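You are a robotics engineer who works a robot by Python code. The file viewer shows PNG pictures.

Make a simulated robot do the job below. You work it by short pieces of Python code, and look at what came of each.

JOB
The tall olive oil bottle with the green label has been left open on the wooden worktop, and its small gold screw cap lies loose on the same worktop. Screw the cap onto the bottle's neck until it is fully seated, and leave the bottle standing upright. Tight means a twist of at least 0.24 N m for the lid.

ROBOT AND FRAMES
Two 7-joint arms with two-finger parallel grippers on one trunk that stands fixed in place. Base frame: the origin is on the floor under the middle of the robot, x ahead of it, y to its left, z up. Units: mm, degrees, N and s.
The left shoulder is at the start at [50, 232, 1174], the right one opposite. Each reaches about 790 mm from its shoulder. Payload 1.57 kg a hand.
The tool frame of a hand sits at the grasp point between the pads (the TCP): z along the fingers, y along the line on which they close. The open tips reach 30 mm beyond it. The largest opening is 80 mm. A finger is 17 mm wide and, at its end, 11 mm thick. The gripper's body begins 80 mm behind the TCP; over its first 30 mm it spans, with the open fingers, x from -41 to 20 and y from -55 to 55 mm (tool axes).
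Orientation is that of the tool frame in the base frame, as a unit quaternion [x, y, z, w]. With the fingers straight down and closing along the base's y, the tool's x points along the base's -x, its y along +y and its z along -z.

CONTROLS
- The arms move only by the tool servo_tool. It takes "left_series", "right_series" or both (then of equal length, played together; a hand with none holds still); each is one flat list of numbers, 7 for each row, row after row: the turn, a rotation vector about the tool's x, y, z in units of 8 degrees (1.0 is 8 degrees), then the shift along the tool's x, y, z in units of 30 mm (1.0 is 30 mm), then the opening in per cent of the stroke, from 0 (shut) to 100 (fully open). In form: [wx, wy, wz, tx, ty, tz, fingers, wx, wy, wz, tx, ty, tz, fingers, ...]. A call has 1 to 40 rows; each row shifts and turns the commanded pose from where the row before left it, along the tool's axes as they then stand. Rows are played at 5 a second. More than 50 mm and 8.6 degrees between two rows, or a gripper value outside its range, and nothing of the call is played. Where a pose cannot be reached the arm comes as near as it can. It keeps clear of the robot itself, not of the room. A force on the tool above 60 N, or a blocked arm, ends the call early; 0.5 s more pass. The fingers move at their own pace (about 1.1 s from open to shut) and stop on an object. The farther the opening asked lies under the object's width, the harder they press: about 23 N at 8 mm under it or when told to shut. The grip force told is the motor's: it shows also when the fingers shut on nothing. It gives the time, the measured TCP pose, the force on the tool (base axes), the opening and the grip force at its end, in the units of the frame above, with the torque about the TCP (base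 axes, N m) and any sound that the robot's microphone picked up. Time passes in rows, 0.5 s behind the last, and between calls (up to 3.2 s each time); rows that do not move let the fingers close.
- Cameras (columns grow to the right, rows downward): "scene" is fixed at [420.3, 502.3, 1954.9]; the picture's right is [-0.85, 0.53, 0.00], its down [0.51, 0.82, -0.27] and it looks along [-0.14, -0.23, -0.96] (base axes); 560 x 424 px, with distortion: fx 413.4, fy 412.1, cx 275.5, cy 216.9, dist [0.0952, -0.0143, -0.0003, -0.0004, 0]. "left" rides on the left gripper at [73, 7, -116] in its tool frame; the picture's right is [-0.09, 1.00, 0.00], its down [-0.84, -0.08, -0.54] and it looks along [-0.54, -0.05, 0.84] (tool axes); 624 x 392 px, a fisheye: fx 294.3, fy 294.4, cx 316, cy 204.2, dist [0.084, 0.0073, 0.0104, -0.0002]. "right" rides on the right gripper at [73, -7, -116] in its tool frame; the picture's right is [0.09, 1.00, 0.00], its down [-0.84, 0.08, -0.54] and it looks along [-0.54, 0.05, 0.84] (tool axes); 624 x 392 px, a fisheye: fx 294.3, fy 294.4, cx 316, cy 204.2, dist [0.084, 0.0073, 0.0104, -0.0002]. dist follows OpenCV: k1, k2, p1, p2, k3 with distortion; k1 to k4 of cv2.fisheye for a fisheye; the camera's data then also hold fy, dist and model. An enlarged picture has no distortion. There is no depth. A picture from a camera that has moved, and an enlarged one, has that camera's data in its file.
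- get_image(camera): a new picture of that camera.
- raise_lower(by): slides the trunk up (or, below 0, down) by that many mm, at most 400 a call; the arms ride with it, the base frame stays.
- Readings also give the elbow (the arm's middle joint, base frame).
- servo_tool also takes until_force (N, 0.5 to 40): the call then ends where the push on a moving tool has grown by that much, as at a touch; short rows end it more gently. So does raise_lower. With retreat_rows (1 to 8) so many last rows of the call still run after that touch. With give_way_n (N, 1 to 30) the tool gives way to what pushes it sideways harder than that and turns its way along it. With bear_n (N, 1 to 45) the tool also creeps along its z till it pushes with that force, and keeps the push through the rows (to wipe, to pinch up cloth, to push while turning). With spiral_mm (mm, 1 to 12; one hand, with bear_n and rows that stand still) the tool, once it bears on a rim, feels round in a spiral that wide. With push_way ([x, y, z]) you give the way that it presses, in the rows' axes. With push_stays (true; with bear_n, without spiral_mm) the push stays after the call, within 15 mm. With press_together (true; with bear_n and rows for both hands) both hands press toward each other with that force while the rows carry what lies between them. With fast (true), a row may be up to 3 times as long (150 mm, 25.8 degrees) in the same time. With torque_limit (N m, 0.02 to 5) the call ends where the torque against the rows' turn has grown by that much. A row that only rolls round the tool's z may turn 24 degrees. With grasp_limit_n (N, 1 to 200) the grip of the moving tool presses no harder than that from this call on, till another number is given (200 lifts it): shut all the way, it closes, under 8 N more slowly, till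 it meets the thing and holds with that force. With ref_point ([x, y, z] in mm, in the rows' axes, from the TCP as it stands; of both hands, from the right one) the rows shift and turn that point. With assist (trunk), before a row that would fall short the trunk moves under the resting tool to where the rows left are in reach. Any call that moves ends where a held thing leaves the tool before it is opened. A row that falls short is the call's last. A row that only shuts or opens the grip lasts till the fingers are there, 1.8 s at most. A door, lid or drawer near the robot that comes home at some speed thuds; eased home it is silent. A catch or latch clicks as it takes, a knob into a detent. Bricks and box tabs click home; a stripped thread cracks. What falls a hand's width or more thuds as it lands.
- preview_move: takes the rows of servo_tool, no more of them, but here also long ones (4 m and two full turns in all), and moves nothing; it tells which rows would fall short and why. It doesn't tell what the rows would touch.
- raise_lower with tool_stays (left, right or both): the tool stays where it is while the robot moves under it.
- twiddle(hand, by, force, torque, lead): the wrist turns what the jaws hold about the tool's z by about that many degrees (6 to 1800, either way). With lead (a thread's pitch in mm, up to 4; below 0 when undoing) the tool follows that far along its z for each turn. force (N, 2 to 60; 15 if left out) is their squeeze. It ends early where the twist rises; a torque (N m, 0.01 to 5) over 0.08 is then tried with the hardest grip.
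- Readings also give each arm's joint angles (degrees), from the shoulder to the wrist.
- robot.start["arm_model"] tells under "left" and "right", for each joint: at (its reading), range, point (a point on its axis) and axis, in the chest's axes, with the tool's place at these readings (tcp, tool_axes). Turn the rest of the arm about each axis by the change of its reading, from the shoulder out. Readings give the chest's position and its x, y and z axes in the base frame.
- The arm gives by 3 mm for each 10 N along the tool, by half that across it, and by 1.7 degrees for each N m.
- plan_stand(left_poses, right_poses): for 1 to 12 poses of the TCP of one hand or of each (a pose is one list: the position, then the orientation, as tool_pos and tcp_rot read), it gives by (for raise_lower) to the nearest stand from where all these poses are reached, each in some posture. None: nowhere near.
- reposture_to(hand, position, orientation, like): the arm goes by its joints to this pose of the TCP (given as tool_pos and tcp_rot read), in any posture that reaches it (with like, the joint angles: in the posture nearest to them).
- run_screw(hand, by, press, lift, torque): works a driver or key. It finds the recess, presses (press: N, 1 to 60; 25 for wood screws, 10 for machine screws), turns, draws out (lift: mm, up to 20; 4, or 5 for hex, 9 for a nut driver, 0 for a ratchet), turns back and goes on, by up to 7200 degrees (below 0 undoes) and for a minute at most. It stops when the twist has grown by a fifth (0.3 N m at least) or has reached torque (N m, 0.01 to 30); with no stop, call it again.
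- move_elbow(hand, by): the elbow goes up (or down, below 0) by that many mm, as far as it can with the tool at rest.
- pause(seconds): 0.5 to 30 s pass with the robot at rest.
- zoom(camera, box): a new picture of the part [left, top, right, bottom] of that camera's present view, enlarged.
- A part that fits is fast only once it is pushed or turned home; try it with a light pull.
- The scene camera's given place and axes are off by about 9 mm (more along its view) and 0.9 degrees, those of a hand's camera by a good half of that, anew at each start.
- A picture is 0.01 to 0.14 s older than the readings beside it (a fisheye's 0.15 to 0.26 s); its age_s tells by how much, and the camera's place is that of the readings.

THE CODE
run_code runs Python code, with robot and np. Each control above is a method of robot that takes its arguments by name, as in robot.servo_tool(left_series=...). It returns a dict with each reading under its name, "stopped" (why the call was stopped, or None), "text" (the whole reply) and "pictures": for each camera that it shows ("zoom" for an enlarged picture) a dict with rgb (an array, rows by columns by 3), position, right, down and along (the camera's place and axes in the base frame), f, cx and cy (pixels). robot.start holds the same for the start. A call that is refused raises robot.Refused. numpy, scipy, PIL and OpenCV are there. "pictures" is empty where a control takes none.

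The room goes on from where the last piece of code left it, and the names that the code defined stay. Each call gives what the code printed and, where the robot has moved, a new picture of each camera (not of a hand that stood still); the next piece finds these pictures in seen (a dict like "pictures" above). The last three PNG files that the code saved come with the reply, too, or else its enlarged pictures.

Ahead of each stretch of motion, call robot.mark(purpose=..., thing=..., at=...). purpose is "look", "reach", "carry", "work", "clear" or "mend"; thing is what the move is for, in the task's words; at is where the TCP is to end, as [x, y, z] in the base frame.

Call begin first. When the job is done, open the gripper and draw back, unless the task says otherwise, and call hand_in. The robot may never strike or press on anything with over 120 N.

Request:
begin()

```text
The code runs in /workdir/runs/start0.
time_s: 0.0
left_tool_pos: [278.6, 301.8, 1336.2]
left_tcp_rot: [0.0, 1.0, 0.0, 0.0]
left_force: [-0.1, -0.7, 0.2]
left_moment: [0.01, -0.06, -0.03]
left_finger_gap: 80.0
left_grip_force: 0.0
left_joint angles: [3.1, 140.7, 34.9, 88.6, -32.6, 115.2, -151.8]
left_elbow: [52.6, 409.7, 1408.1]
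right_tool_pos: [279.3, 56.9, 1355.5]
right_tcp_rot: [0.001, 1.0, 0.001, 0.0]
right_force: [0.2, 0.8, -0.6]
right_moment: [-0.02, -0.02, 0.02]
right_finger_gap: 80.0
right_grip_force: 0.2
right_joint angles: [151.5, -6.5, -93.5, 52.7, -31.3, 115.2, -108.4]
right_elbow: [190.3, -177.9, 1426.9]
trunk travel left (down, up): [-342.0, 100.0]
chest position: [0.5, -0.2, 1173.6]
chest axes: [[1.0, 0.0002, 0.0], [-0.0002, 1.0, 0.0], [0.0, 0.0, 1.0]]
at 0 s; pictures: scene, right, left
```

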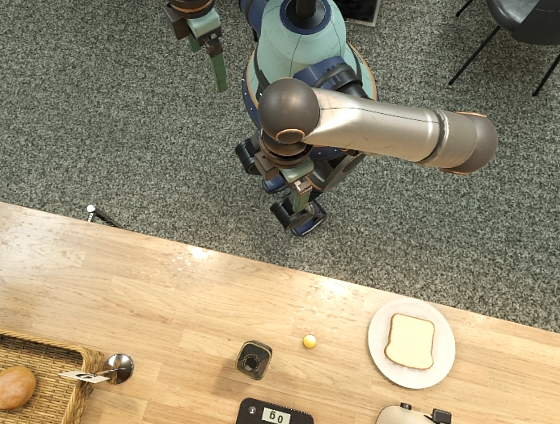

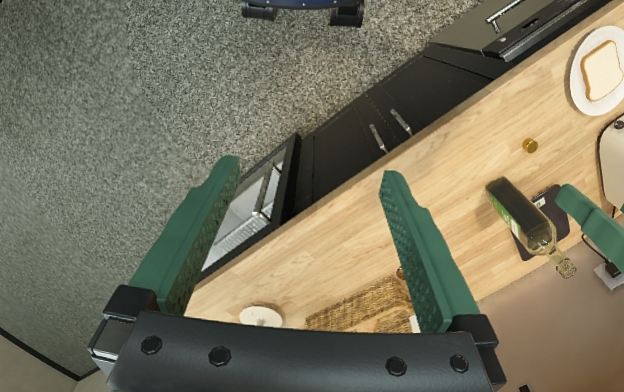

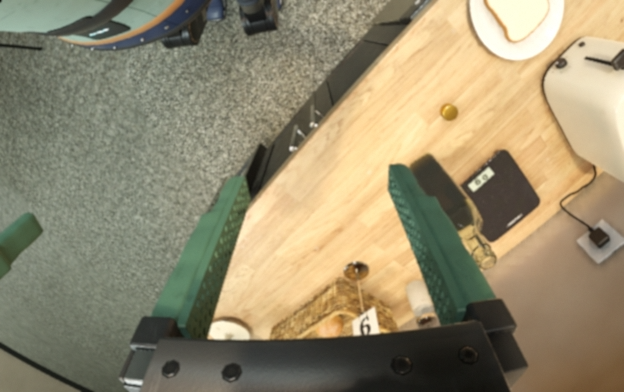

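```python
import numpy as np, cv2, json
from PIL import Image
S=robot.start
print(S.keys())
for k,v in S['pictures'].items():
    print(k,{a:(b if a!='rgb' else b.shape) for a,b in v.items()})
print(S['arm_model'])
z=robot.zoom(camera='scene',box=[220,310,340,400])
print(z['text'])
z1=z['pictures']['zoom']; print({a:(b if a!='rgb' else b.shape) for a,b in z1.items()})
z=robot.zoom(camera='right',box=[450,120,624,300]); z2=z['pictures']['zoom']; print({a:(b if a!='rgb' else b.shape) for a,b in z2.items()})
z=robot.zoom(camera='left',box=[380,90,560,290]); z3=z['pictures']['zoom']; print({a:(b if a!='rgb' else b.shape) for a,b in z3.items()})
```

```text
dict_keys(['stopped', 'text', 'time_s', 'left_tool_pos', 'left_tcp_rot', 'left_force', 'left_moment', 'left_finger_gap', 'left_grip_force', 'left_joint angles', 'left_elbow', 'right_tool_pos', 'right_tcp_rot', 'right_force', 'right_moment', 'right_finger_gap', 'right_grip_force', 'right_joint angles', 'right_elbow', 'trunk travel left (down, up)', 'chest position', 'chest axes', 'pictures', 'arm_model'])
scene {'position': array([ 420.3,  502.3, 1954.9]), 'right': array([-0.8477,  0.5305,  0.    ]), 'down': array([ 0.5106,  0.816 , -0.271 ]), 'along': array([-0.1438, -0.2297, -0.9626]), 'f': 413.4, 'cx': 275.5, 'cy': 216.9, 'fy': 412.1, 'dist': array([ 0.0952, -0.0143, -0.0003, -0.0004,  0.    ]), 'model': 'radial', 'age_s': 0.113, 'rgb': (424, 560, 3)}
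right {'position': array([ 206. ,   48.9, 1471.1]), 'right': array([-0.0912,  0.9958,  0.0021]), 'down': array([0.8371, 0.0755, 0.5419]), 'along': array([ 0.5395,  0.0512, -0.8405]), 'f': 294.3, 'cx': 316.0, 'cy': 204.2, 'fy': 294.4, 'dist': array([ 0.084 ,  0.0073,  0.0104, -0.0002]), 'model': 'fisheye', 'age_s': 0.236, 'rgb': (392, 624, 3)}
left {'position': array([ 206.1,  309. , 1453.1]), 'right': array([ 9.190e-02,  9.958e-01, -9.000e-04]), 'down': array([ 0.8364, -0.0767,  0.5427]), 'along': array([ 0.5404, -0.0506, -0.8399]), 'f': 294.3, 'cx': 316.0, 'cy': 204.2, 'fy': 294.4, 'dist': array([ 0.084 ,  0.0073,  0.0104, -0.0002]), 'model': 'fisheye', 'age_s': 0.222, 'rgb': (392, 624, 3)}
{'left': {'at': [3.12, 140.71, 34.91, 88.6, -32.57, 115.16, -151.81], 'range': [[-66.0, 170.0], [-23.0, 147.0], [-147.0, 147.0], [2.0, 144.0], [-164.0, 164.0], [-115.0, 115.0], [-172.0, 172.0]], 'point': [[50.0, 167.7, 0.0], [50.0, 232.1, 0.0], [46.3, 288.0, 68.3], [53.6, 409.7, 235.7], [125.1, 383.7, 289.7], [279.7, 300.8, 372.2], [279.7, 300.8, 317.2]], 'axis': [[0.0, -1.0, 0.0], [0.9985, 0.0, 0.0544], [0.0421, -0.6333, -0.7728], [0.5997, 0.6346, -0.4874], [-0.7979, 0.4273, -0.4253], [0.4722, 0.8815, -0.0002], [0.0, 0.0003, 1.0]], 'slides': [False, False, False, False, False, False, False], 'tcp': [279.8, 300.8, 162.2], 'tool_axes': [[-1.0, -0.0002, 0.0], [-0.0002, 1.0, -0.0003], [0.0, -0.0003, -1.0]]}, 'right': {'at': [151.49, -6.54, -93.51, 52.66, -31.31, 115.16, -108.44], 'range': [[-66.0, 170.0], [-23.0, 147.0], [-147.0, 147.0], [2.0, 144.0], [-164.0, 164.0], [-115.0, 115.0], [-172.0, 172.0]], 'point': [[50.0, -167.7, 0.0], [50.0, -232.1, 0.0], [91.9, -222.0, 77.1], [189.6, -178.7, 254.5], [223.4, -110.7, 308.9], [279.0, 55.5, 391.6], [279.1, 55.6, 336.6]], 'axis': [[0.0, -1.0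, 0.0], [0.8787, 0.0, -0.4773], [0.4742, 0.1139, 0.873], [-0.8804, 0.0608, 0.4703], [0.2872, 0.8575, 0.4269], [-0.9483, 0.3174, 0.0004], [0.0002, 0.0019, -1.0]], 'slides': [False, False, False, False, False, False, False], 'tcp': [279.1, 55.9, 181.6], 'tool_axes': [[-1.0, 0.0012, -0.0002], [0.0012, 1.0, 0.0019], [0.0002, 0.0019, -1.0]]}}
4.70 times; it has an f, cx and cy of its own
{'position': array([ 420.3,  502.3, 1954.9]), 'right': array([-0.8477,  0.5305,  0.    ]), 'down': array([ 0.5106,  0.816 , -0.271 ]), 'along': array([-0.1438, -0.2297, -0.9626]), 'f': 1942.8, 'cx': 258.9, 'cy': -432.4, 'age_s': 0.113, 'rgb': (420, 560, 3)}
{'position': array([ 206. ,   48.9, 1471.1]), 'right': array([-0.0912,  0.9958,  0.0021]), 'down': array([0.8371, 0.0755, 0.5419]), 'along': array([ 0.5395,  0.0512, -0.8405]), 'f': 628.0, 'cx': -301.8, 'cy': 293.4, 'age_s': 0.236, 'rgb': (624, 624, 3)}
{'position': array([ 206.1,  309. , 1453.1]), 'right': array([ 9.190e-02,  9.958e-01, -9.000e-04]), 'down': array([ 0.8364, -0.0767,  0.5427]), 'along': array([ 0.5404, -0.0506, -0.8399]), 'f': 735.9, 'cx': -153.1, 'cy': 359.1, 'age_s': 0.222, 'rgb': (624, 624, 3)}
at 0 s; pictures: 002_zoom.png, 003_zoom.png, 004_zoom.png
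```

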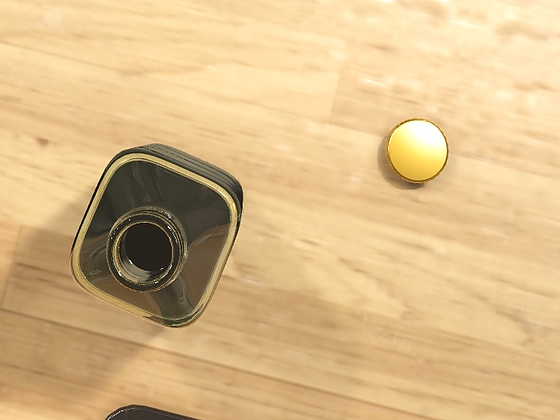

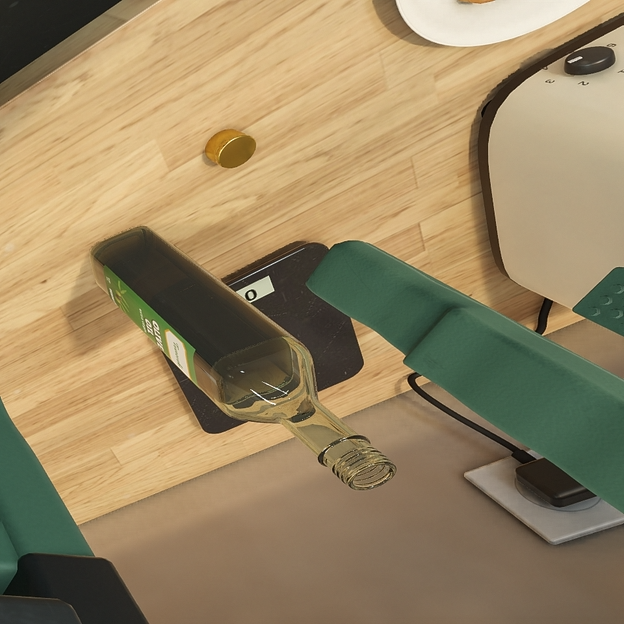

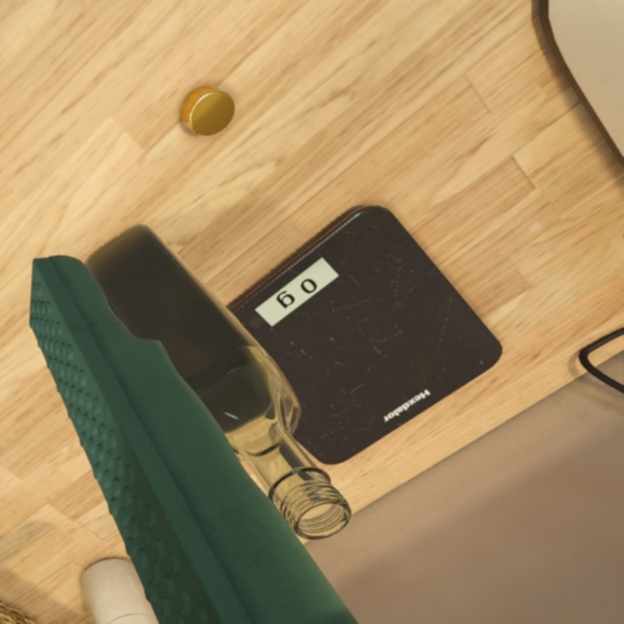

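```python
def ray(p,u,v):
    if 'model' in p and p.get('dist') is not None:
        K=np.array([[p['f'],0,p['cx']],[0,p.get('fy',p['f']),p['cy']],[0,0,1.]])
        pt=np.array([[[u,v]]],float)
        if p['model']=='fisheye': x,y=cv2.fisheye.undistortPoints(pt,K,np.array(p['dist']))[0,0]
        else: x,y=cv2.undistortPoints(pt,K,np.array(p['dist']))[0,0]
    else:
        x,y=(u-p['cx'])/p['f'],(v-p['cy'])/p['f']
    d=x*np.array(p['right'])+y*np.array(p['down'])+np.array(p['along'])
    return np.array(p['position'],float),d/np.linalg.norm(d)
def tri(rs):
    A=np.zeros((3,3));b=np.zeros(3)
    for o,d in rs:
        M=np.eye(3)-np.outer(d,d);A+=M;b+=M@o
    X=np.linalg.solve(A,b)
    return X,[round(float(np.linalg.norm(np.cross(X-o,d))),1) for o,d in rs]
def onz(p,u,v,z):
    o,d=ray(p,u,v);return o+d*(z-o[2])/d[2]
def proj(p,X):
    X=np.atleast_2d(X)-p['position']
    c=np.stack([X@p['right'],X@p['down'],X@p['along']],1)
    if 'model' in p:
        K=np.array([[p['f'],0,p['cx']],[0,p.get('fy',p['f']),p['cy']],[0,0,1.]])
        if p['model']=='fisheye': return cv2.fisheye.projectPoints(c[None].astype(float),np.zeros(3),np.zeros(3),K,np.array(p['dist']))[0][0]
        return cv2.projectPoints(c,np.zeros(3),np.zeros(3),K,np.array(p['dist']))[0][:,0]
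    return np.stack([p['cx']+p['f']*c[:,0]/c[:,2],p['cy']+p['f']*c[:,1]/c[:,2]],1)
np.set_printoptions(precision=2,suppress=True)
print('cap',tri([ray(z1,418,150),ray(z2,237,151),ray(z3,212,113)]))
print('mouth',tri([ray(z1,144,248),ray(z2,372,473),ray(z3,323,519)]))
print('cap',tri([ray(z2,237,151),ray(z3,212,113)]))
print('mouth',tri([ray(z2,372,473),ray(z3,323,519)]))
zs=robot.zoom(camera='scene',box=[0,200,560,424])['pictures']['zoom']
zb=robot.zoom(camera='right',box=[475,165,590,290])['pictures']['zoom']
zc=robot.zoom(camera='scene',box=[225,330,285,390])['pictures']['zoom']
```

```text
cap (array([362.79, 557.46, 919.7 ]), [3.5, 1.4, 4.8])
mouth (array([ 484.57,  517.67, 1192.22]), [3.8, 1.7, 3.0])
cap (array([360.39, 548.13, 931.45]), [2.0, 2.0])
mouth (array([ 485.67,  516.01, 1192.62]), [1.5, 1.5])
at 0 s; pictures: 005_zoom.png, 006_zoom.png, 007_zoom.png
```

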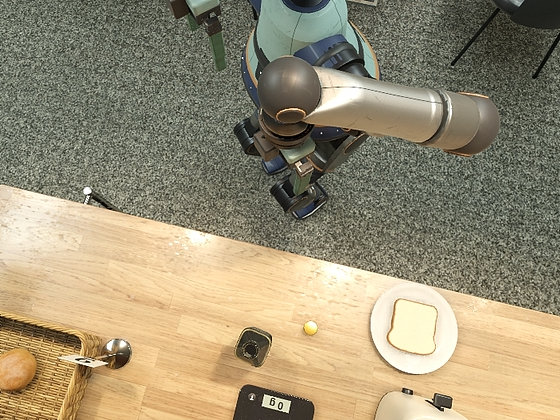

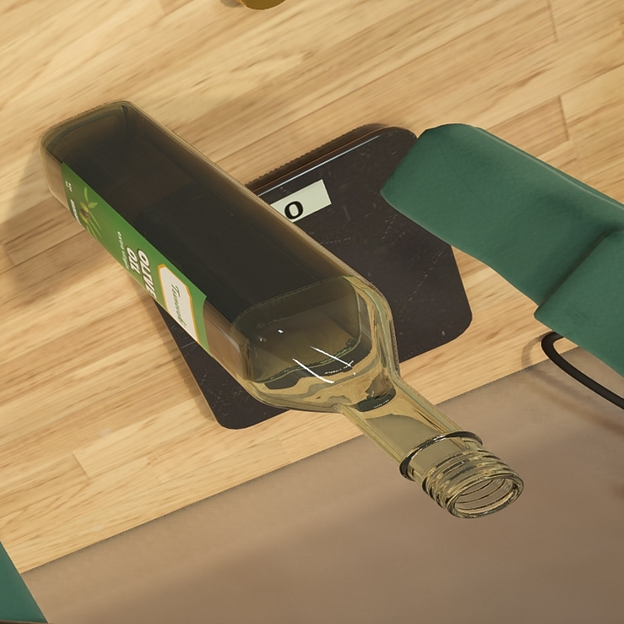

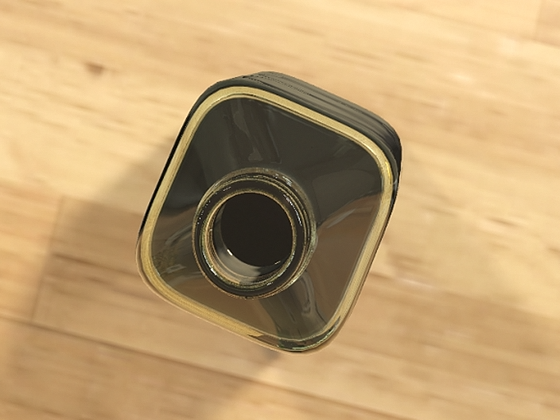

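```python
# bottle shoulder outline in scene zoom at z~1110
for n,(u,v) in dict(l1=(185,125),l2=(140,232),r1=(397,190),r2=(346,318),b1=(165,299),b2=(275,349),t1=(262,87),t2=(365,135)).items():
    print(n,onz(zc,u,v,1105))
print('mouth',onz(zc,207,235,1192),onz(zc,298,235,1192),onz(zc,200,235,1192),onz(zc,305,235,1192), onz(zc,192,235,1165),onz(zc,317,235,1165))
print('cap',onz(z1,387,150,920),onz(z1,449,150,920))
P=S['pictures']['scene']
for n,(u,v) in dict(e1=(0,202),e2=(560,330),e3=(280,266),plate=(412,343),plateL=(368,343),stand=(119,368),sc1=(243,398),sc2=(313,414),toaster=(385,408),basket=(100,352)).items():
    print(n,onz(P,u,v,903))
# bottom corners of bottle in right zoom
for n,(u,v) in dict(a=(43,135),b=(128,101),c=(50,190)).items(): print(n,onz(zb,u,v,903))
print('sign',tri([ray(P,84,377),ray(S['pictures']['left'],366,325)]))
print('socket',tri([ray(z2,553,478),ray(S['pictures']['left'],600,236)]))
print('scale0',tri([ray(z2,251,294),ray(z3,308,287),ray(P,281,418)]))
```

```text
l1 [ 489.6  489.2 1105. ]
l2 [ 514.04  506.47 1105.  ]
r1 [ 449.45  534.18 1105.  ]
r2 [ 478.27  554.61 1105.  ]
b1 [ 517.    524.71 1105.  ]
b2 [ 498.46  551.16 1105.  ]
t1 [ 466.64  491.85 1105.  ]
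t2 [ 449.33  517.47 1105.  ]
mouth [ 491.02  515.26 1192.  ] [ 472.3   526.98 1192.  ] [ 492.45  514.36 1192.  ] [ 470.86  527.88 1192.  ] [ 496.71  513.72 1165.  ] [ 470.09  530.38 1165.  ]
cap [374.07 551.77 920.  ] [347.25 568.55 920.  ]
e1 [ 842.81 -158.43  903.  ]
e2 [-158.19  843.03  903.  ]
e3 [322.75 368.2  903.  ]
plate [152.97 691.58 903.  ]
plateL [242.2  637.39 903.  ]
stand [769.97 369.72 903.  ]
sc1 [558.81 581.99 903.  ]
sc2 [439.7  695.34 903.  ]
toaster [292.46 770.77 903.  ]
basket [791.71 313.52 903.  ]
a [478.1  482.01 903.  ]
b [449.41 525.51 903.  ]
c [518.37 504.85 903.  ]
sign (array([ 774.72,  368.7 , 1077.15]), [1.4, 1.4])
socket (array([ 618.01,  940.44, 1047.01]), [1.1, 1.1])
scale0 (array([508.17, 657.1 , 922.36]), [0.9, 5.4, 5.0])
at 0 s; pictures: none, as the robot has not moved
```

```python
from scipy.spatial.transform import Rotation as R
def Rdown(A):
    a=np.radians(A);x=np.array([np.cos(a),np.sin(a),0]);z=np.array([0,0,-1.]);return R.from_matrix(np.stack([x,np.cross(z,x),z],1))
def Rside(az,up=1):
    a=np.radians(az);z=np.array([np.cos(a),np.sin(a),0]);x=np.array([0,0,up*1.]);return R.from_matrix(np.stack([x,np.cross(z,x),z],1))
def pose(p,r): return [float(v) for v in p]+[float(v) for v in r.as_quat()]
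for p,az in [((483,519,1020),35),((473,502,1020),60),((440,430,1020),60),((420,400,1020),45)]:
    print(p,az,robot.plan_stand(right_poses=[pose(p,Rside(az))])['text'])
print(robot.plan_stand(left_poses=[pose((362,557,934),Rdown(150))])['text'])
print(robot.plan_stand(left_poses=[pose((362,557,934),Rdown(150)),pose((484,518,1250),Rdown(150)),pose((484,518,1205),Rdown(30)),pose((484,518,1205),Rdown(-90))])['text'])
cal0=[robot.zoom(camera='left',box=b)['pictures']['zoom'] for b in ([330,60,480,210],[250,150,400,300],[420,60,570,210])]
g1=robot.zoom(camera='scene',box=[140,0,270,100])['pictures']['zoom']
g2=robot.zoom(camera='scene',box=[220,70,380,230])['pictures']['zoom']
g3=robot.zoom(camera='right',box=[505,120,555,170])['pictures']['zoom']
```

```text
(483, 519, 1020) 35 by: None
(473, 502, 1020) 60 by: None
(440, 430, 1020) 60 by: None
(420, 400, 1020) 45 by: None
by: 0.0
by: None
at 0 s; pictures: scene, 017_zoom.png, 018_zoom.png, 019_zoom.png
```

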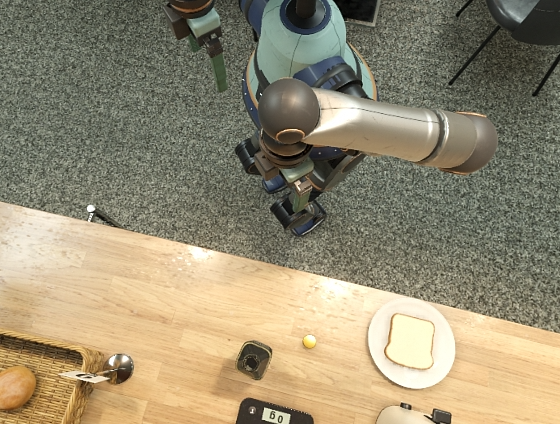

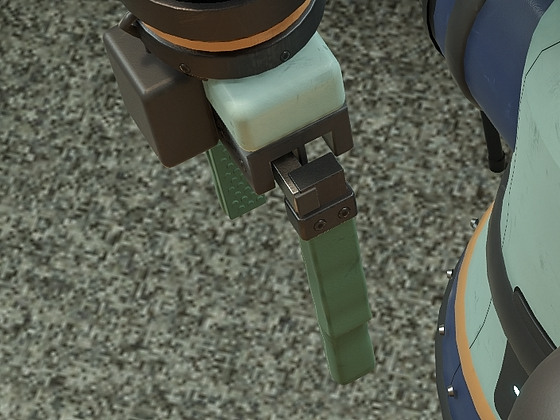

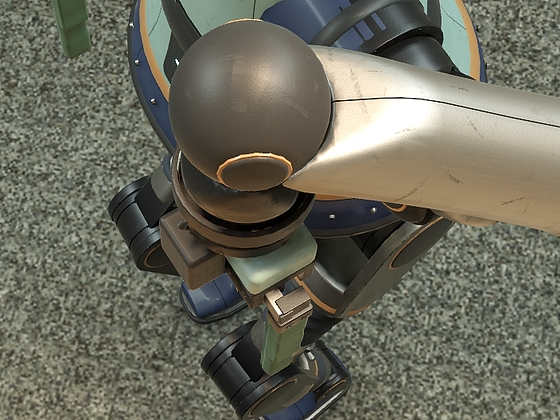

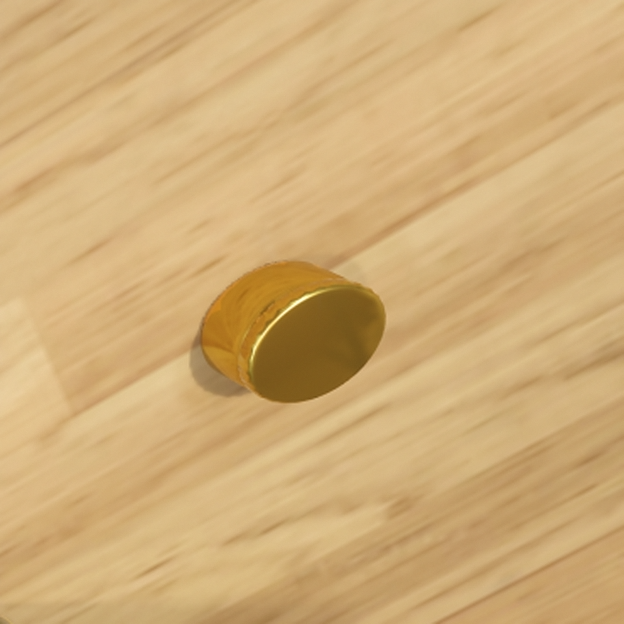

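```python
for zz in (1205,1230,1250):
    print(zz,[(A,robot.plan_stand(left_poses=[pose((484,518,zz),Rdown(A))])['by']) for A in range(-180,180,30)])
print('cap',[(A,robot.plan_stand(left_poses=[pose((362,557,934),Rdown(A))])['by']) for A in range(-180,180,30)])
for p in [(420,400),(400,380),(420,350),(450,330),(480,300),(480,260)]:
    print(p,[(az,robot.plan_stand(right_poses=[pose((*p,1040),Rside(az))])['by']) for az in (35,50,65,80,95)], [(A,robot.plan_stand(left_poses=[pose((*p,1235),Rdown(A))])['by']) for A in (-90,0,90,150)])
```

```text
1205 [(-180, 100.0), (-150, 100.0), (-120, 100.0), (-90, 100.0), (-60, 100.0), (-30, 100.0), (0, 100.0), (30, 100.0), (60, 100.0), (90, 100.0), (120, 100.0), (150, 100.0)]
1230 [(-180, 100.0), (-150, 100.0), (-120, 100.0), (-90, 100.0), (-60, 100.0), (-30, 100.0), (0, 100.0), (30, 100.0), (60, 100.0), (90, 100.0), (120, 100.0), (150, 100.0)]
1250 [(-180, None), (-150, None), (-120, None), (-90, None), (-60, None), (-30, None), (0, None), (30, None), (60, None), (90, None), (120, None), (150, None)]
cap [(-180, 0.0), (-150, 0.0), (-120, 0.0), (-90, 0.0), (-60, 0.0), (-30, 0.0), (0, 0.0), (30, 0.0), (60, 0.0), (90, 0.0), (120, 0.0), (150, 0.0)]
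(420, 400) [(35, None), (50, None), (65, None), (80, None), (95, None)] [(-90, 100.0), (0, 100.0), (90, 100.0), (150, 100.0)]
(400, 380) [(35, None), (50, None), (65, -100.0), (80, -100.0), (95, None)] [(-90, 0.0), (0, 0.0), (90, 0.0), (150, 0.0)]
(420, 350) [(35, None), (50, -200.0), (65, -100.0), (80, -100.0), (95, -100.0)] [(-90, 100.0), (0, 100.0), (90, 100.0), (150, 100.0)]
(450, 330) [(35, None), (50, -100.0), (65, -100.0), (80, -100.0), (95, -100.0)] [(-90, 100.0), (0, 100.0), (90, 100.0), (150, 100.0)]
(480, 300) [(35, -100.0), (50, -100.0), (65, -100.0), (80, -100.0), (95, None)] [(-90, 100.0), (0, 100.0), (90, 100.0), (150, 100.0)]
(480, 260) [(35, -100.0), (50, 0.0), (65, -100.0), (80, -100.0), (95, -100.0)] [(-90, 100.0), (0, 100.0), (90, 100.0), (150, 100.0)]
at 0 s; pictures: scene
```

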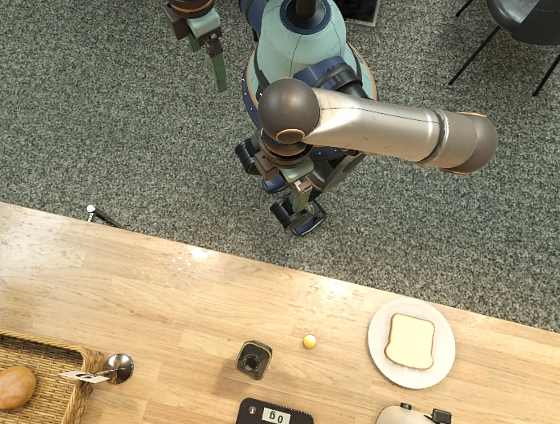

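```python
print([(zz,robot.plan_stand(left_poses=[pose((484,518,zz),Rdown(150))])['by']) for zz in range(1232,1250,2)])
last=S
def cur(h='left'):
    return np.array(last[h+'_tool_pos'],float),R.from_quat(last[h+'_tcp_rot'])
def rows_from(p0,r0,way):
    # way: list of (pos, Rot, opening%)
    out=[];p,r=np.array(p0,float),r0
    for q,s,g in way:
        w=(r.inv()*s).as_rotvec(degrees=True)/8
        t=r.inv().apply(np.array(q,float)-p)/30
        out+=list(w)+list(t)+[g];p,r=np.array(q,float),s
    return [float(v) for v in out]
p0,r0=cur()
def bez(pts,t):
    pts=[np.array(p,float) for p in pts]
    while len(pts)>1: pts=[a*(1-t)+b*t for a,b in zip(pts[:-1],pts[1:])]
    return pts[0]
N=40
path=[(bez([p0,(335,500,1230),(360,555,1120),(361,556,1000)],(i+1)/N),Rdown(180+325*(i+1)/N),100-25*(i+1)/N) for i in range(N)]
print(robot.preview_move(left_series=rows_from(p0,r0,path))['text'])
for i in range(0,N,3): print(i,path[i][0],180+325*(i+1)/N,np.hypot(*(path[i][0][:2]-[484,519])))
```

```text
[(1232, 100.0), (1234, 100.0), (1236, 100.0), (1238, 100.0), (1240, 100.0), (1242, 100.0), (1244, 100.0), (1246, 100.0), (1248, 100.0)]
every row is in reach
0 [ 282.77  316.4  1328.23] 188.125 285.5531947930857
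3 [ 294.59  357.05 1304.22] 212.5 249.20805910604088
6 [ 305.36  393.18 1280.06] 236.875 218.49960928683532
9 [ 315.13  424.99 1255.74] 261.25 193.2741193359269
12 [ 323.89  452.73 1231.24] 285.625 173.27873418789565
15 [ 331.68  476.61 1206.54] 310.0 158.10619754582677
18 [ 338.51  496.87 1181.63] 334.375 147.16479712565766
21 [ 344.4   513.72 1156.49] 358.75 139.70426387883847
24 [ 349.36  527.39 1131.11] 383.125 134.90137949889296
27 [ 353.42  538.11 1105.47] 407.5 131.97097189382214
30 [ 356.6   546.11 1079.55] 431.875 130.2562129335708
33 [ 358.91  551.6  1053.35] 456.25 129.27401256963108
36 [ 360.37  554.83 1026.83] 480.625 128.71930550328375
39 [ 361.  556. 1000.] 505.0 128.4445405612866
at 0 s; pictures: scene
```

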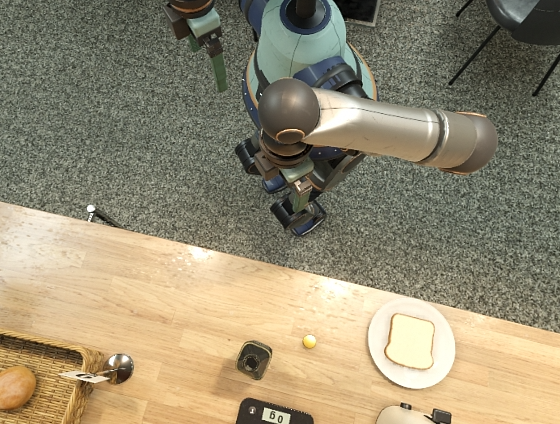

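```python
shots=[]
def shoot(boxes,cam='left'):
    out=[]
    for b in boxes:
        p=robot.zoom(camera=cam,box=b)['pictures']['zoom'];p['tcp']=cur(cam) if cam!='scene' else None;p['cam']=cam;out.append(p)
    return out
for p in cal0: p['tcp']=cur();p['cam']='left'
fing0=shoot([[190,150,290,250],[360,140,460,240]])
cal0+=shoot([[420,85,480,145],[450,220,515,285]])
robot.mark(purpose='reach',thing='gold screw cap',at=[362,557,934])
last=robot.servo_tool(left_series=rows_from(p0,r0,path[:22]))
print(last['text'])
```

```text
time_s: 4.8
left_tool_pos: [346.1, 512.4, 1155.5]
left_tcp_rot: [1.0, -0.01, -0.001, 0.002]
left_force: [1.1, 0.6, -0.5]
left_moment: [0.04, 0.01, -0.01]
left_finger_gap: 67.8
left_grip_force: 0.1
left_joint angles: [0.7, 133.4, -10.7, 86.0, -45.7, 85.8, -11.5]
left_elbow: [64.4, 451.5, 1372.7]
right_tool_pos: [279.3, 56.8, 1355.5]
right_tcp_rot: [0.001, 1.0, 0.001, 0.0]
right_force: [-0.5, -0.7, -0.3]
right_moment: [0.01, 0.01, -0.01]
right_finger_gap: 80.0
right_grip_force: 0.0
right_joint angles: [151.5, -6.6, -93.5, 52.5, -31.3, 115.3, -108.5]
right_elbow: [191.6, -176.6, 1427.1]
left joints allow a turn about the tool's z of: [170.0, -190.0]
trunk travel left (down, up): [-342.0, 100.0]
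chest position: [0.6, -0.3, 1173.2]
chest axes: [[1.0, 0.0, -0.0001], [0.0, 1.0, 0.0001], [0.0001, -0.0001, 1.0]]
at 5 s; pictures: scene, left, 136_zoom.png, 137_zoom.png, 138_zoom.png
```

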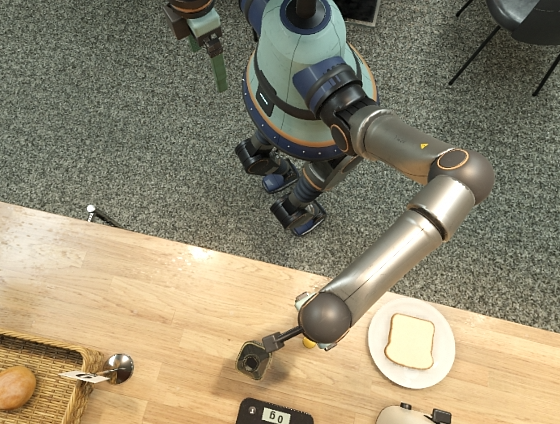

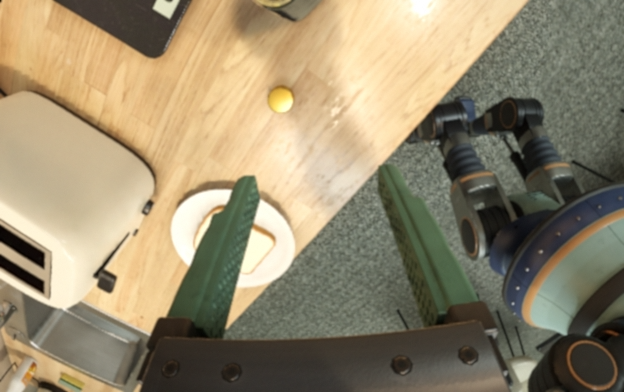

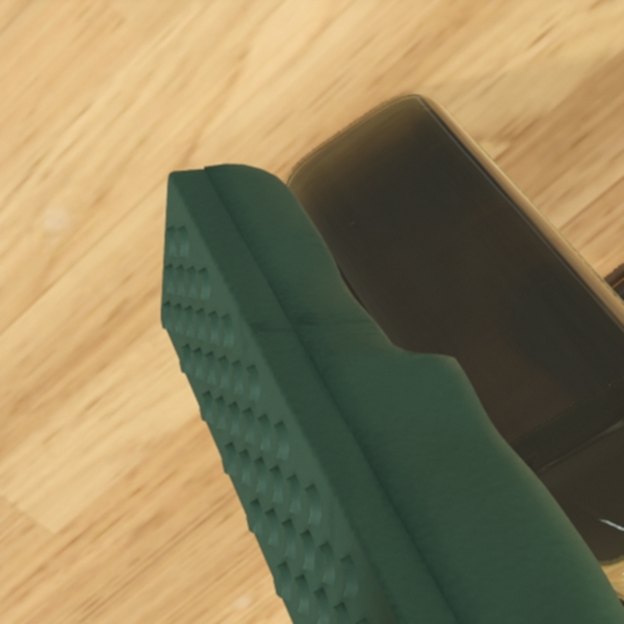

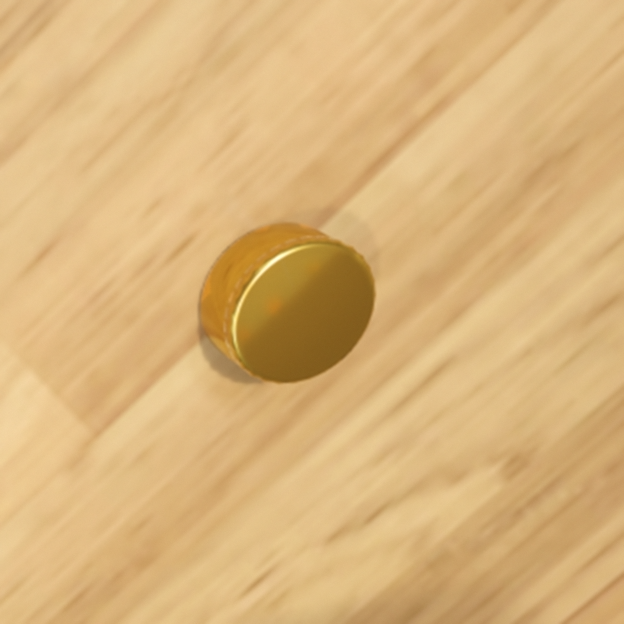

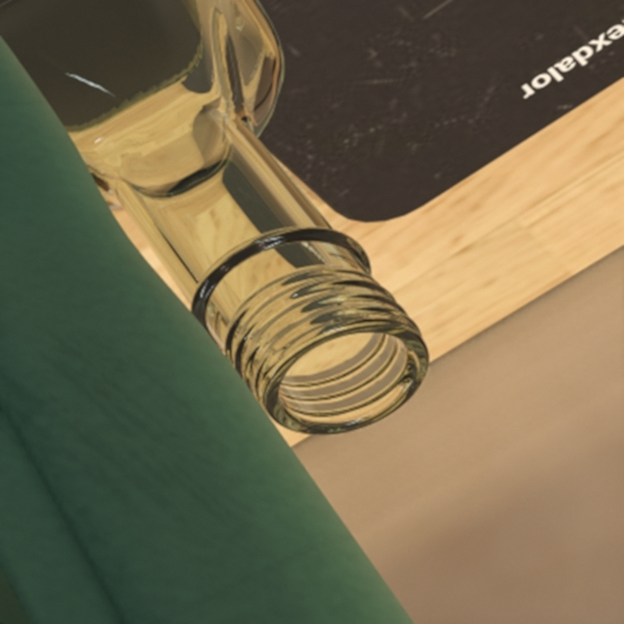

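```python
cal1=shoot([[130,0,280,150],[280,0,430,150],[200,40,350,190],[251,70,311,130]])
print(cur()[0],cur()[1].as_quat())
for p in (cal0[0],cal1[0]): print({a:(b if a!='rgb' else b.shape) for a,b in p.items()})
```

```text
[ 346.1  512.4 1155.5] [ 1.   -0.01 -0.    0.  ]
{'position': array([ 206.1,  309. , 1453.1]), 'right': array([ 0.09,  1.  , -0.  ]), 'down': array([ 0.84, -0.08,  0.54]), 'along': array([ 0.54, -0.05, -0.84]), 'f': 1044.6, 'cx': -50.1, 'cy': 596.8, 'age_s': 0.222, 'rgb': (624, 624, 3), 'tcp': (array([ 278.6,  301.8, 1336.2]), Rotation.from_matrix(array([[-1.,  0.,  0.],
                            [ 0.,  1.,  0.],
                            [ 0.,  0., -1.]]))), 'cam': 'left'}
{'position': array([ 416.8,  504.3, 1272.3]), 'right': array([-0.11, -0.99,  0.  ]), 'down': array([-0.83,  0.1 ,  0.54]), 'along': array([-0.54,  0.06, -0.84]), 'f': 894.1, 'cx': 727.3, 'cy': 790.4, 'age_s': 0.225, 'rgb': (624, 624, 3), 'tcp': (array([ 346.1,  512.4, 1155.5]), Rotation.from_matrix(array([[ 1.  , -0.02, -0.  ],
                            [-0.02, -1.  , -0.  ],
                            [-0.  ,  0.  , -1.  ]]))), 'cam': 'left'}
at 5 s; pictures: 142_zoom.png, 143_zoom.png, 144_zoom.png
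```

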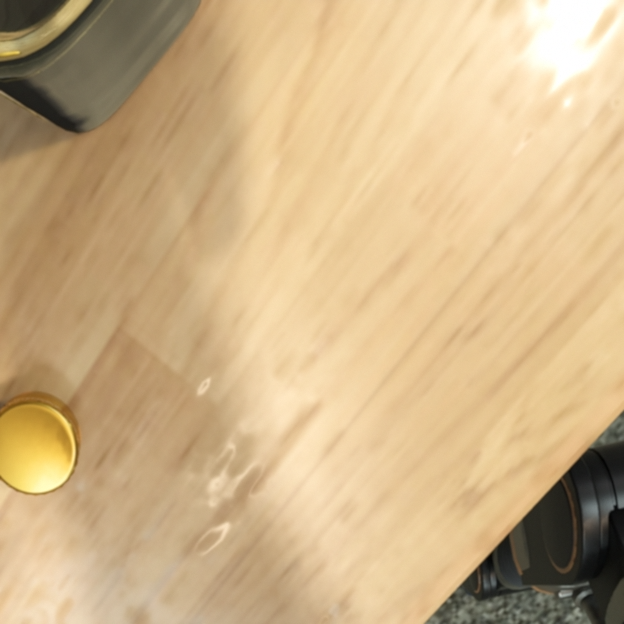

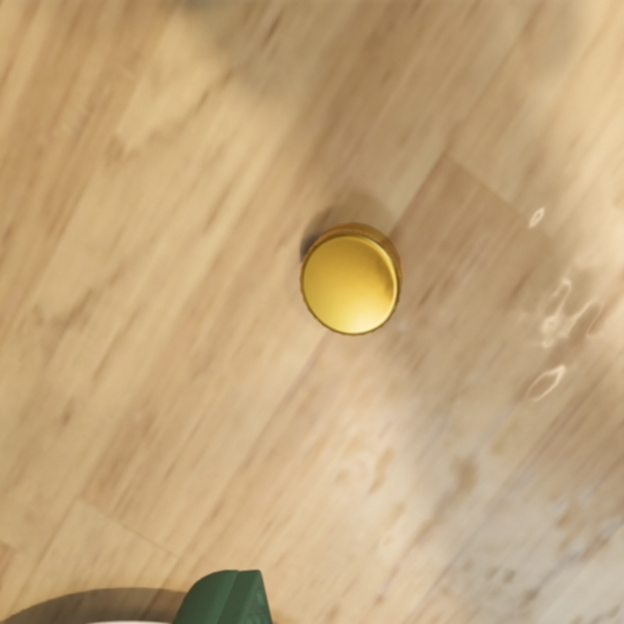

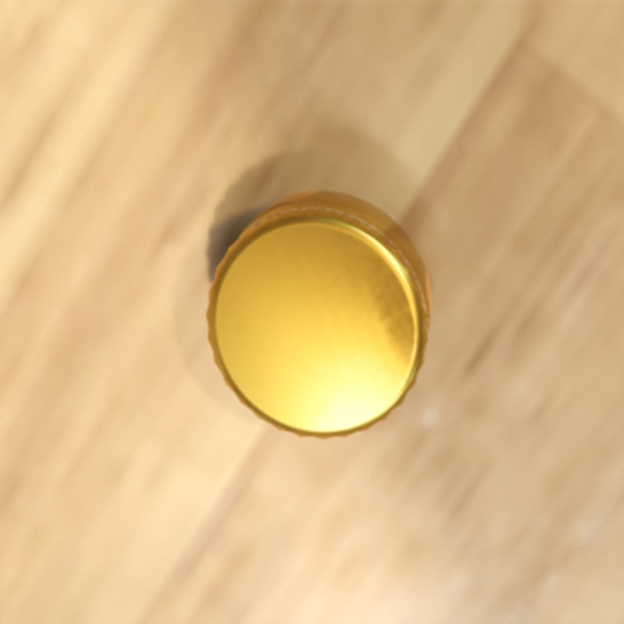

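```python
rs=[ray(cal0[3],303,311),ray(cal1[3],316,326),ray(g3,317,343),ray(z1,418,150)]
print(tri(rs),tri(rs[:2]),tri(rs[:3]))
for z in (910,920,930):
    print(z,[o+d*(z-o[2])/d[2] for o,d in rs], np.linalg.norm(onz(cal1[3],208,323,z)-onz(cal1[3],429,323,z)))
```

```text
(array([356.91, 552.08, 932.53]), [6.6, 12.1, 4.6, 8.6]) (array([352.72, 543.8 , 954.4 ]), [6.3, 6.3]) (array([354.24, 545.02, 941.71]), [5.2, 9.5, 5.6])
910 [array([368.84, 558.31, 910.  ]), array([339.75, 555.48, 910.  ]), array([364.73, 567.45, 910.  ]), array([360.08, 560.72, 910.  ])] 33.084463584683206
920 [array([365.84, 553.72, 920.  ]), array([341.87, 554.07, 920.  ]), array([361.9 , 558.21, 920.  ]), array([360.66, 560.16, 920.  ])] 32.17128490445458
930 [array([362.84, 549.13, 930.  ]), array([344.  , 552.66, 930.  ]), array([359.07, 548.97, 930.  ]), array([361.24, 559.6 , 930.  ])] 31.258106224225944
at 5 s; pictures: none, as the robot has not moved
```

```python
def tool2base(p,X): 
    t,r=p['tcp'];return t+r.apply(X)
for p,s in zip(fing0,(-1,1)):
    print(proj(p,tool2base(p,np.array([[8.5,40*s,30],[-8.5,40*s,30],[8.5,40*s,0],[-8.5,40*s,0]]))))
Image.fromarray(fing0[0]['rgb']).save('f0.png')
Image.fromarray(cal0[0]['rgb']).save('c0.png')
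Image.fromarray(cal1[0]['rgb']).save('c1.png')
```

```text
[[337.37  96.97]
 [376.89 253.76]
 [255.36 258.43]
 [307.01 432.31]]
[[160.55  94.23]
 [153.42 253.66]
 [239.09 241.66]
 [225.54 420.08]]
at 5 s; pictures: f0.png, c0.png, c1.png
```

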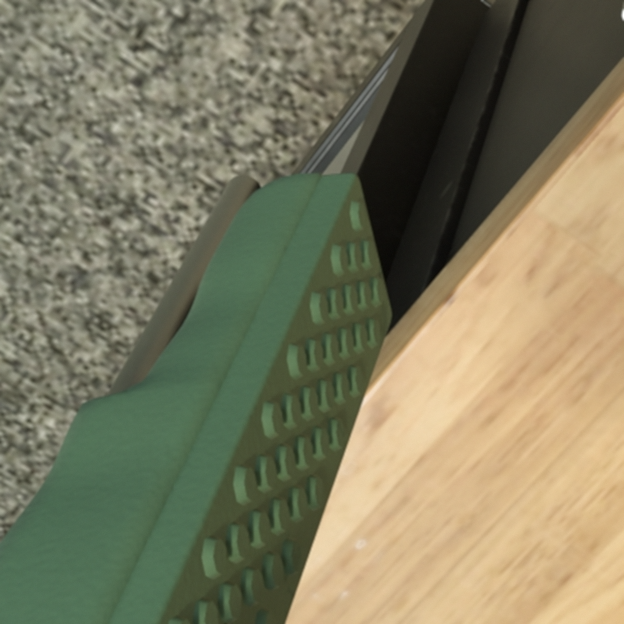

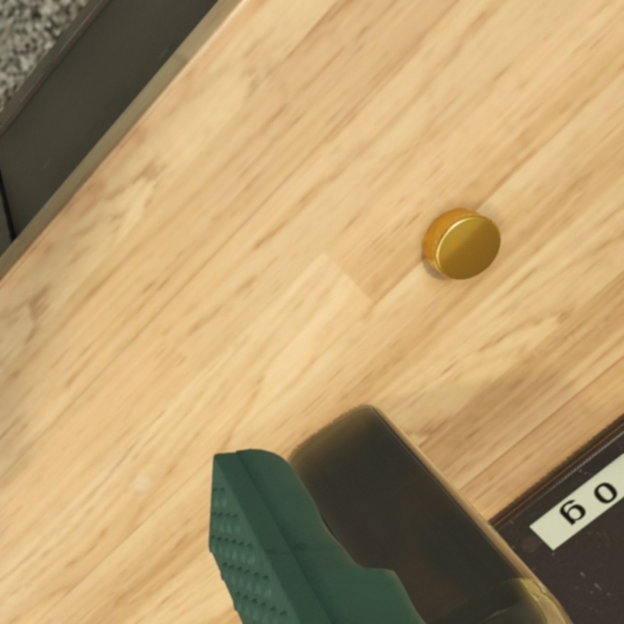

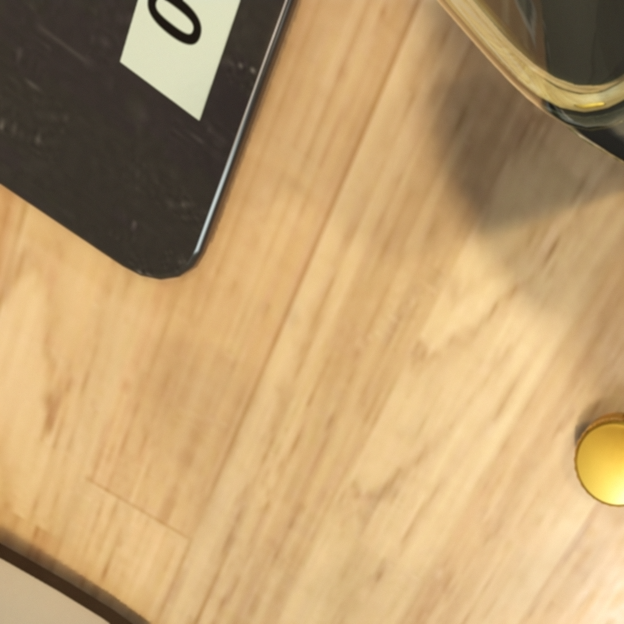

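```python
cmd_p,cmd_r=path[21][0]+np.array([1.5,-1.2,-0.7]),path[21][1]   # best guess of the commanded pose
def go(way,**kw):
    global last,cmd_p,cmd_r
    rows=rows_from(cmd_p,cmd_r,way)
    last=robot.servo_tool(left_series=rows,**kw)
    cmd_p,cmd_r=np.array(way[-1][0],float),way[-1][1]
    show()
def show():
    print('\n'.join(l for l in last['text'].split('\n') if not l.startswith('right_')));print('stopped',last['stopped'])
n=19;A0=358.75;A1=515
way=[(bez([cmd_p,(351,550,1080),(353,554,985)],(i+1)/n),Rdown(A0+(A1-A0)*(i+1)/n),86-(86-65)*(i+1)/n) for i in range(n)]
pv=robot.preview_move(left_series=rows_from(cmd_p,cmd_r,way))['text'];print(pv)
if 'every row' in pv: go(way)
```

```text
every row is in reach
time_s: 9.1
left_tool_pos: [352.3, 555.1, 985.5]
left_tcp_rot: [0.214, 0.977, 0.0, -0.001]
left_force: [-0.5, 0.1, 1.1]
left_moment: [0.02, 0.0, 0.01]
left_finger_gap: 53.2
left_grip_force: 0.1
left_joint angles: [-21.4, 134.7, -26.1, 88.6, -33.0, 53.0, 131.2]
left_elbow: [139.4, 448.7, 1353.4]
left joints allow a turn about the tool's z of: [320.0, -60.0]
trunk travel left (down, up): [-342.0, 100.0]
chest position: [0.3, -0.6, 1172.3]
chest axes: [[1.0, 0.0, 0.0001], [0.0, 1.0, -0.0001], [-0.0001, 0.0001, 1.0]]
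stopped None
at 9 s; pictures: scene, left
```

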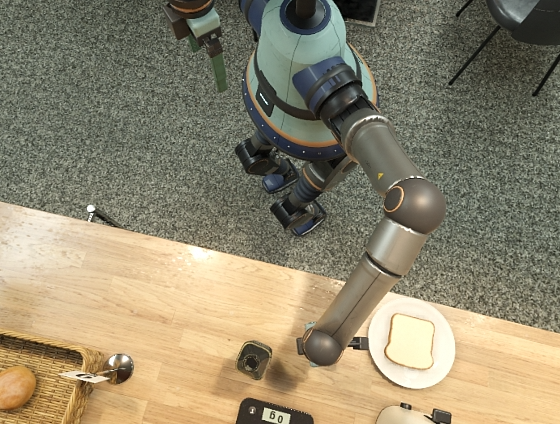

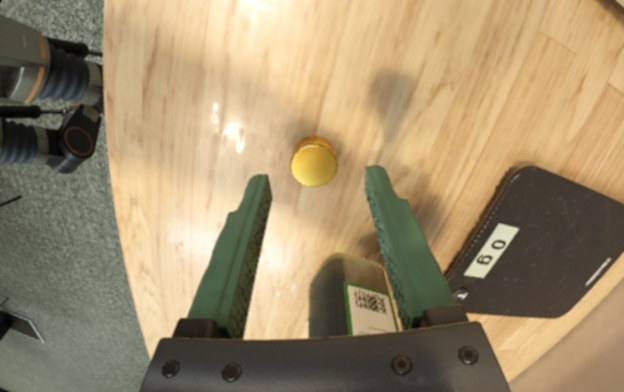

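```python
cal2=shoot([[130,20,290,180],[240,10,400,170],[350,30,510,190],[430,140,590,300],[240,120,400,280],[279,127,349,197]])
# rectify all the views on the worktop plane with a first guess of the correction
def corr(p,x):
    # x: rotvec(deg, tool axes), shift (mm, tool axes)
    t,r=p['tcp'];dR=r*R.from_rotvec(x[:3],degrees=True)*r.inv()
    q=dict(p);q['position']=p['position']+r.apply(x[3:6])
    for k in ('right','down','along'): q[k]=dR.apply(p[k])
    return q
X0,Y0,res,W=230,400,0.35,1000
def rect(p,z):
    xs=X0+res*np.arange(W);ys=Y0+res*np.arange(W)
    G=np.stack(list(np.meshgrid(xs,ys))+[np.full((W,W),z)],-1).reshape(-1,3)
    uv=proj(p,G).reshape(W,W,2).astype(np.float32)
    im=cv2.remap(p['rgb'],uv[...,0],uv[...,1],cv2.INTER_CUBIC)
    h,w=p['rgb'].shape[:2]
    m=(uv[...,0]>2)&(uv[...,0]<w-3)&(uv[...,1]>2)&(uv[...,1]<h-3)
    return im,m
def mosaic(ps,x,z):
    out=np.zeros((W,W,3),np.uint8)
    for p in ps:
        im,m=rect(corr(p,x),z);out[m]=im[m]
    return out
x0=np.array([0,0.8,0,5,0,0.])
ms=[mosaic(cal0[:4],x0,903),mosaic(cal1,x0,903),mosaic(cal2,x0,903)]
Image.fromarray(cv2.resize(np.hstack(ms),None,fx=0.65,fy=0.65,interpolation=cv2.INTER_AREA)).save('m.png')
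Image.fromarray(cal2[4]['rgb']).save('a.png');Image.fromarray(cal2[5]['rgb']).save('b.png')
```

```text
at 9 s; pictures: m.png, a.png, b.png
```

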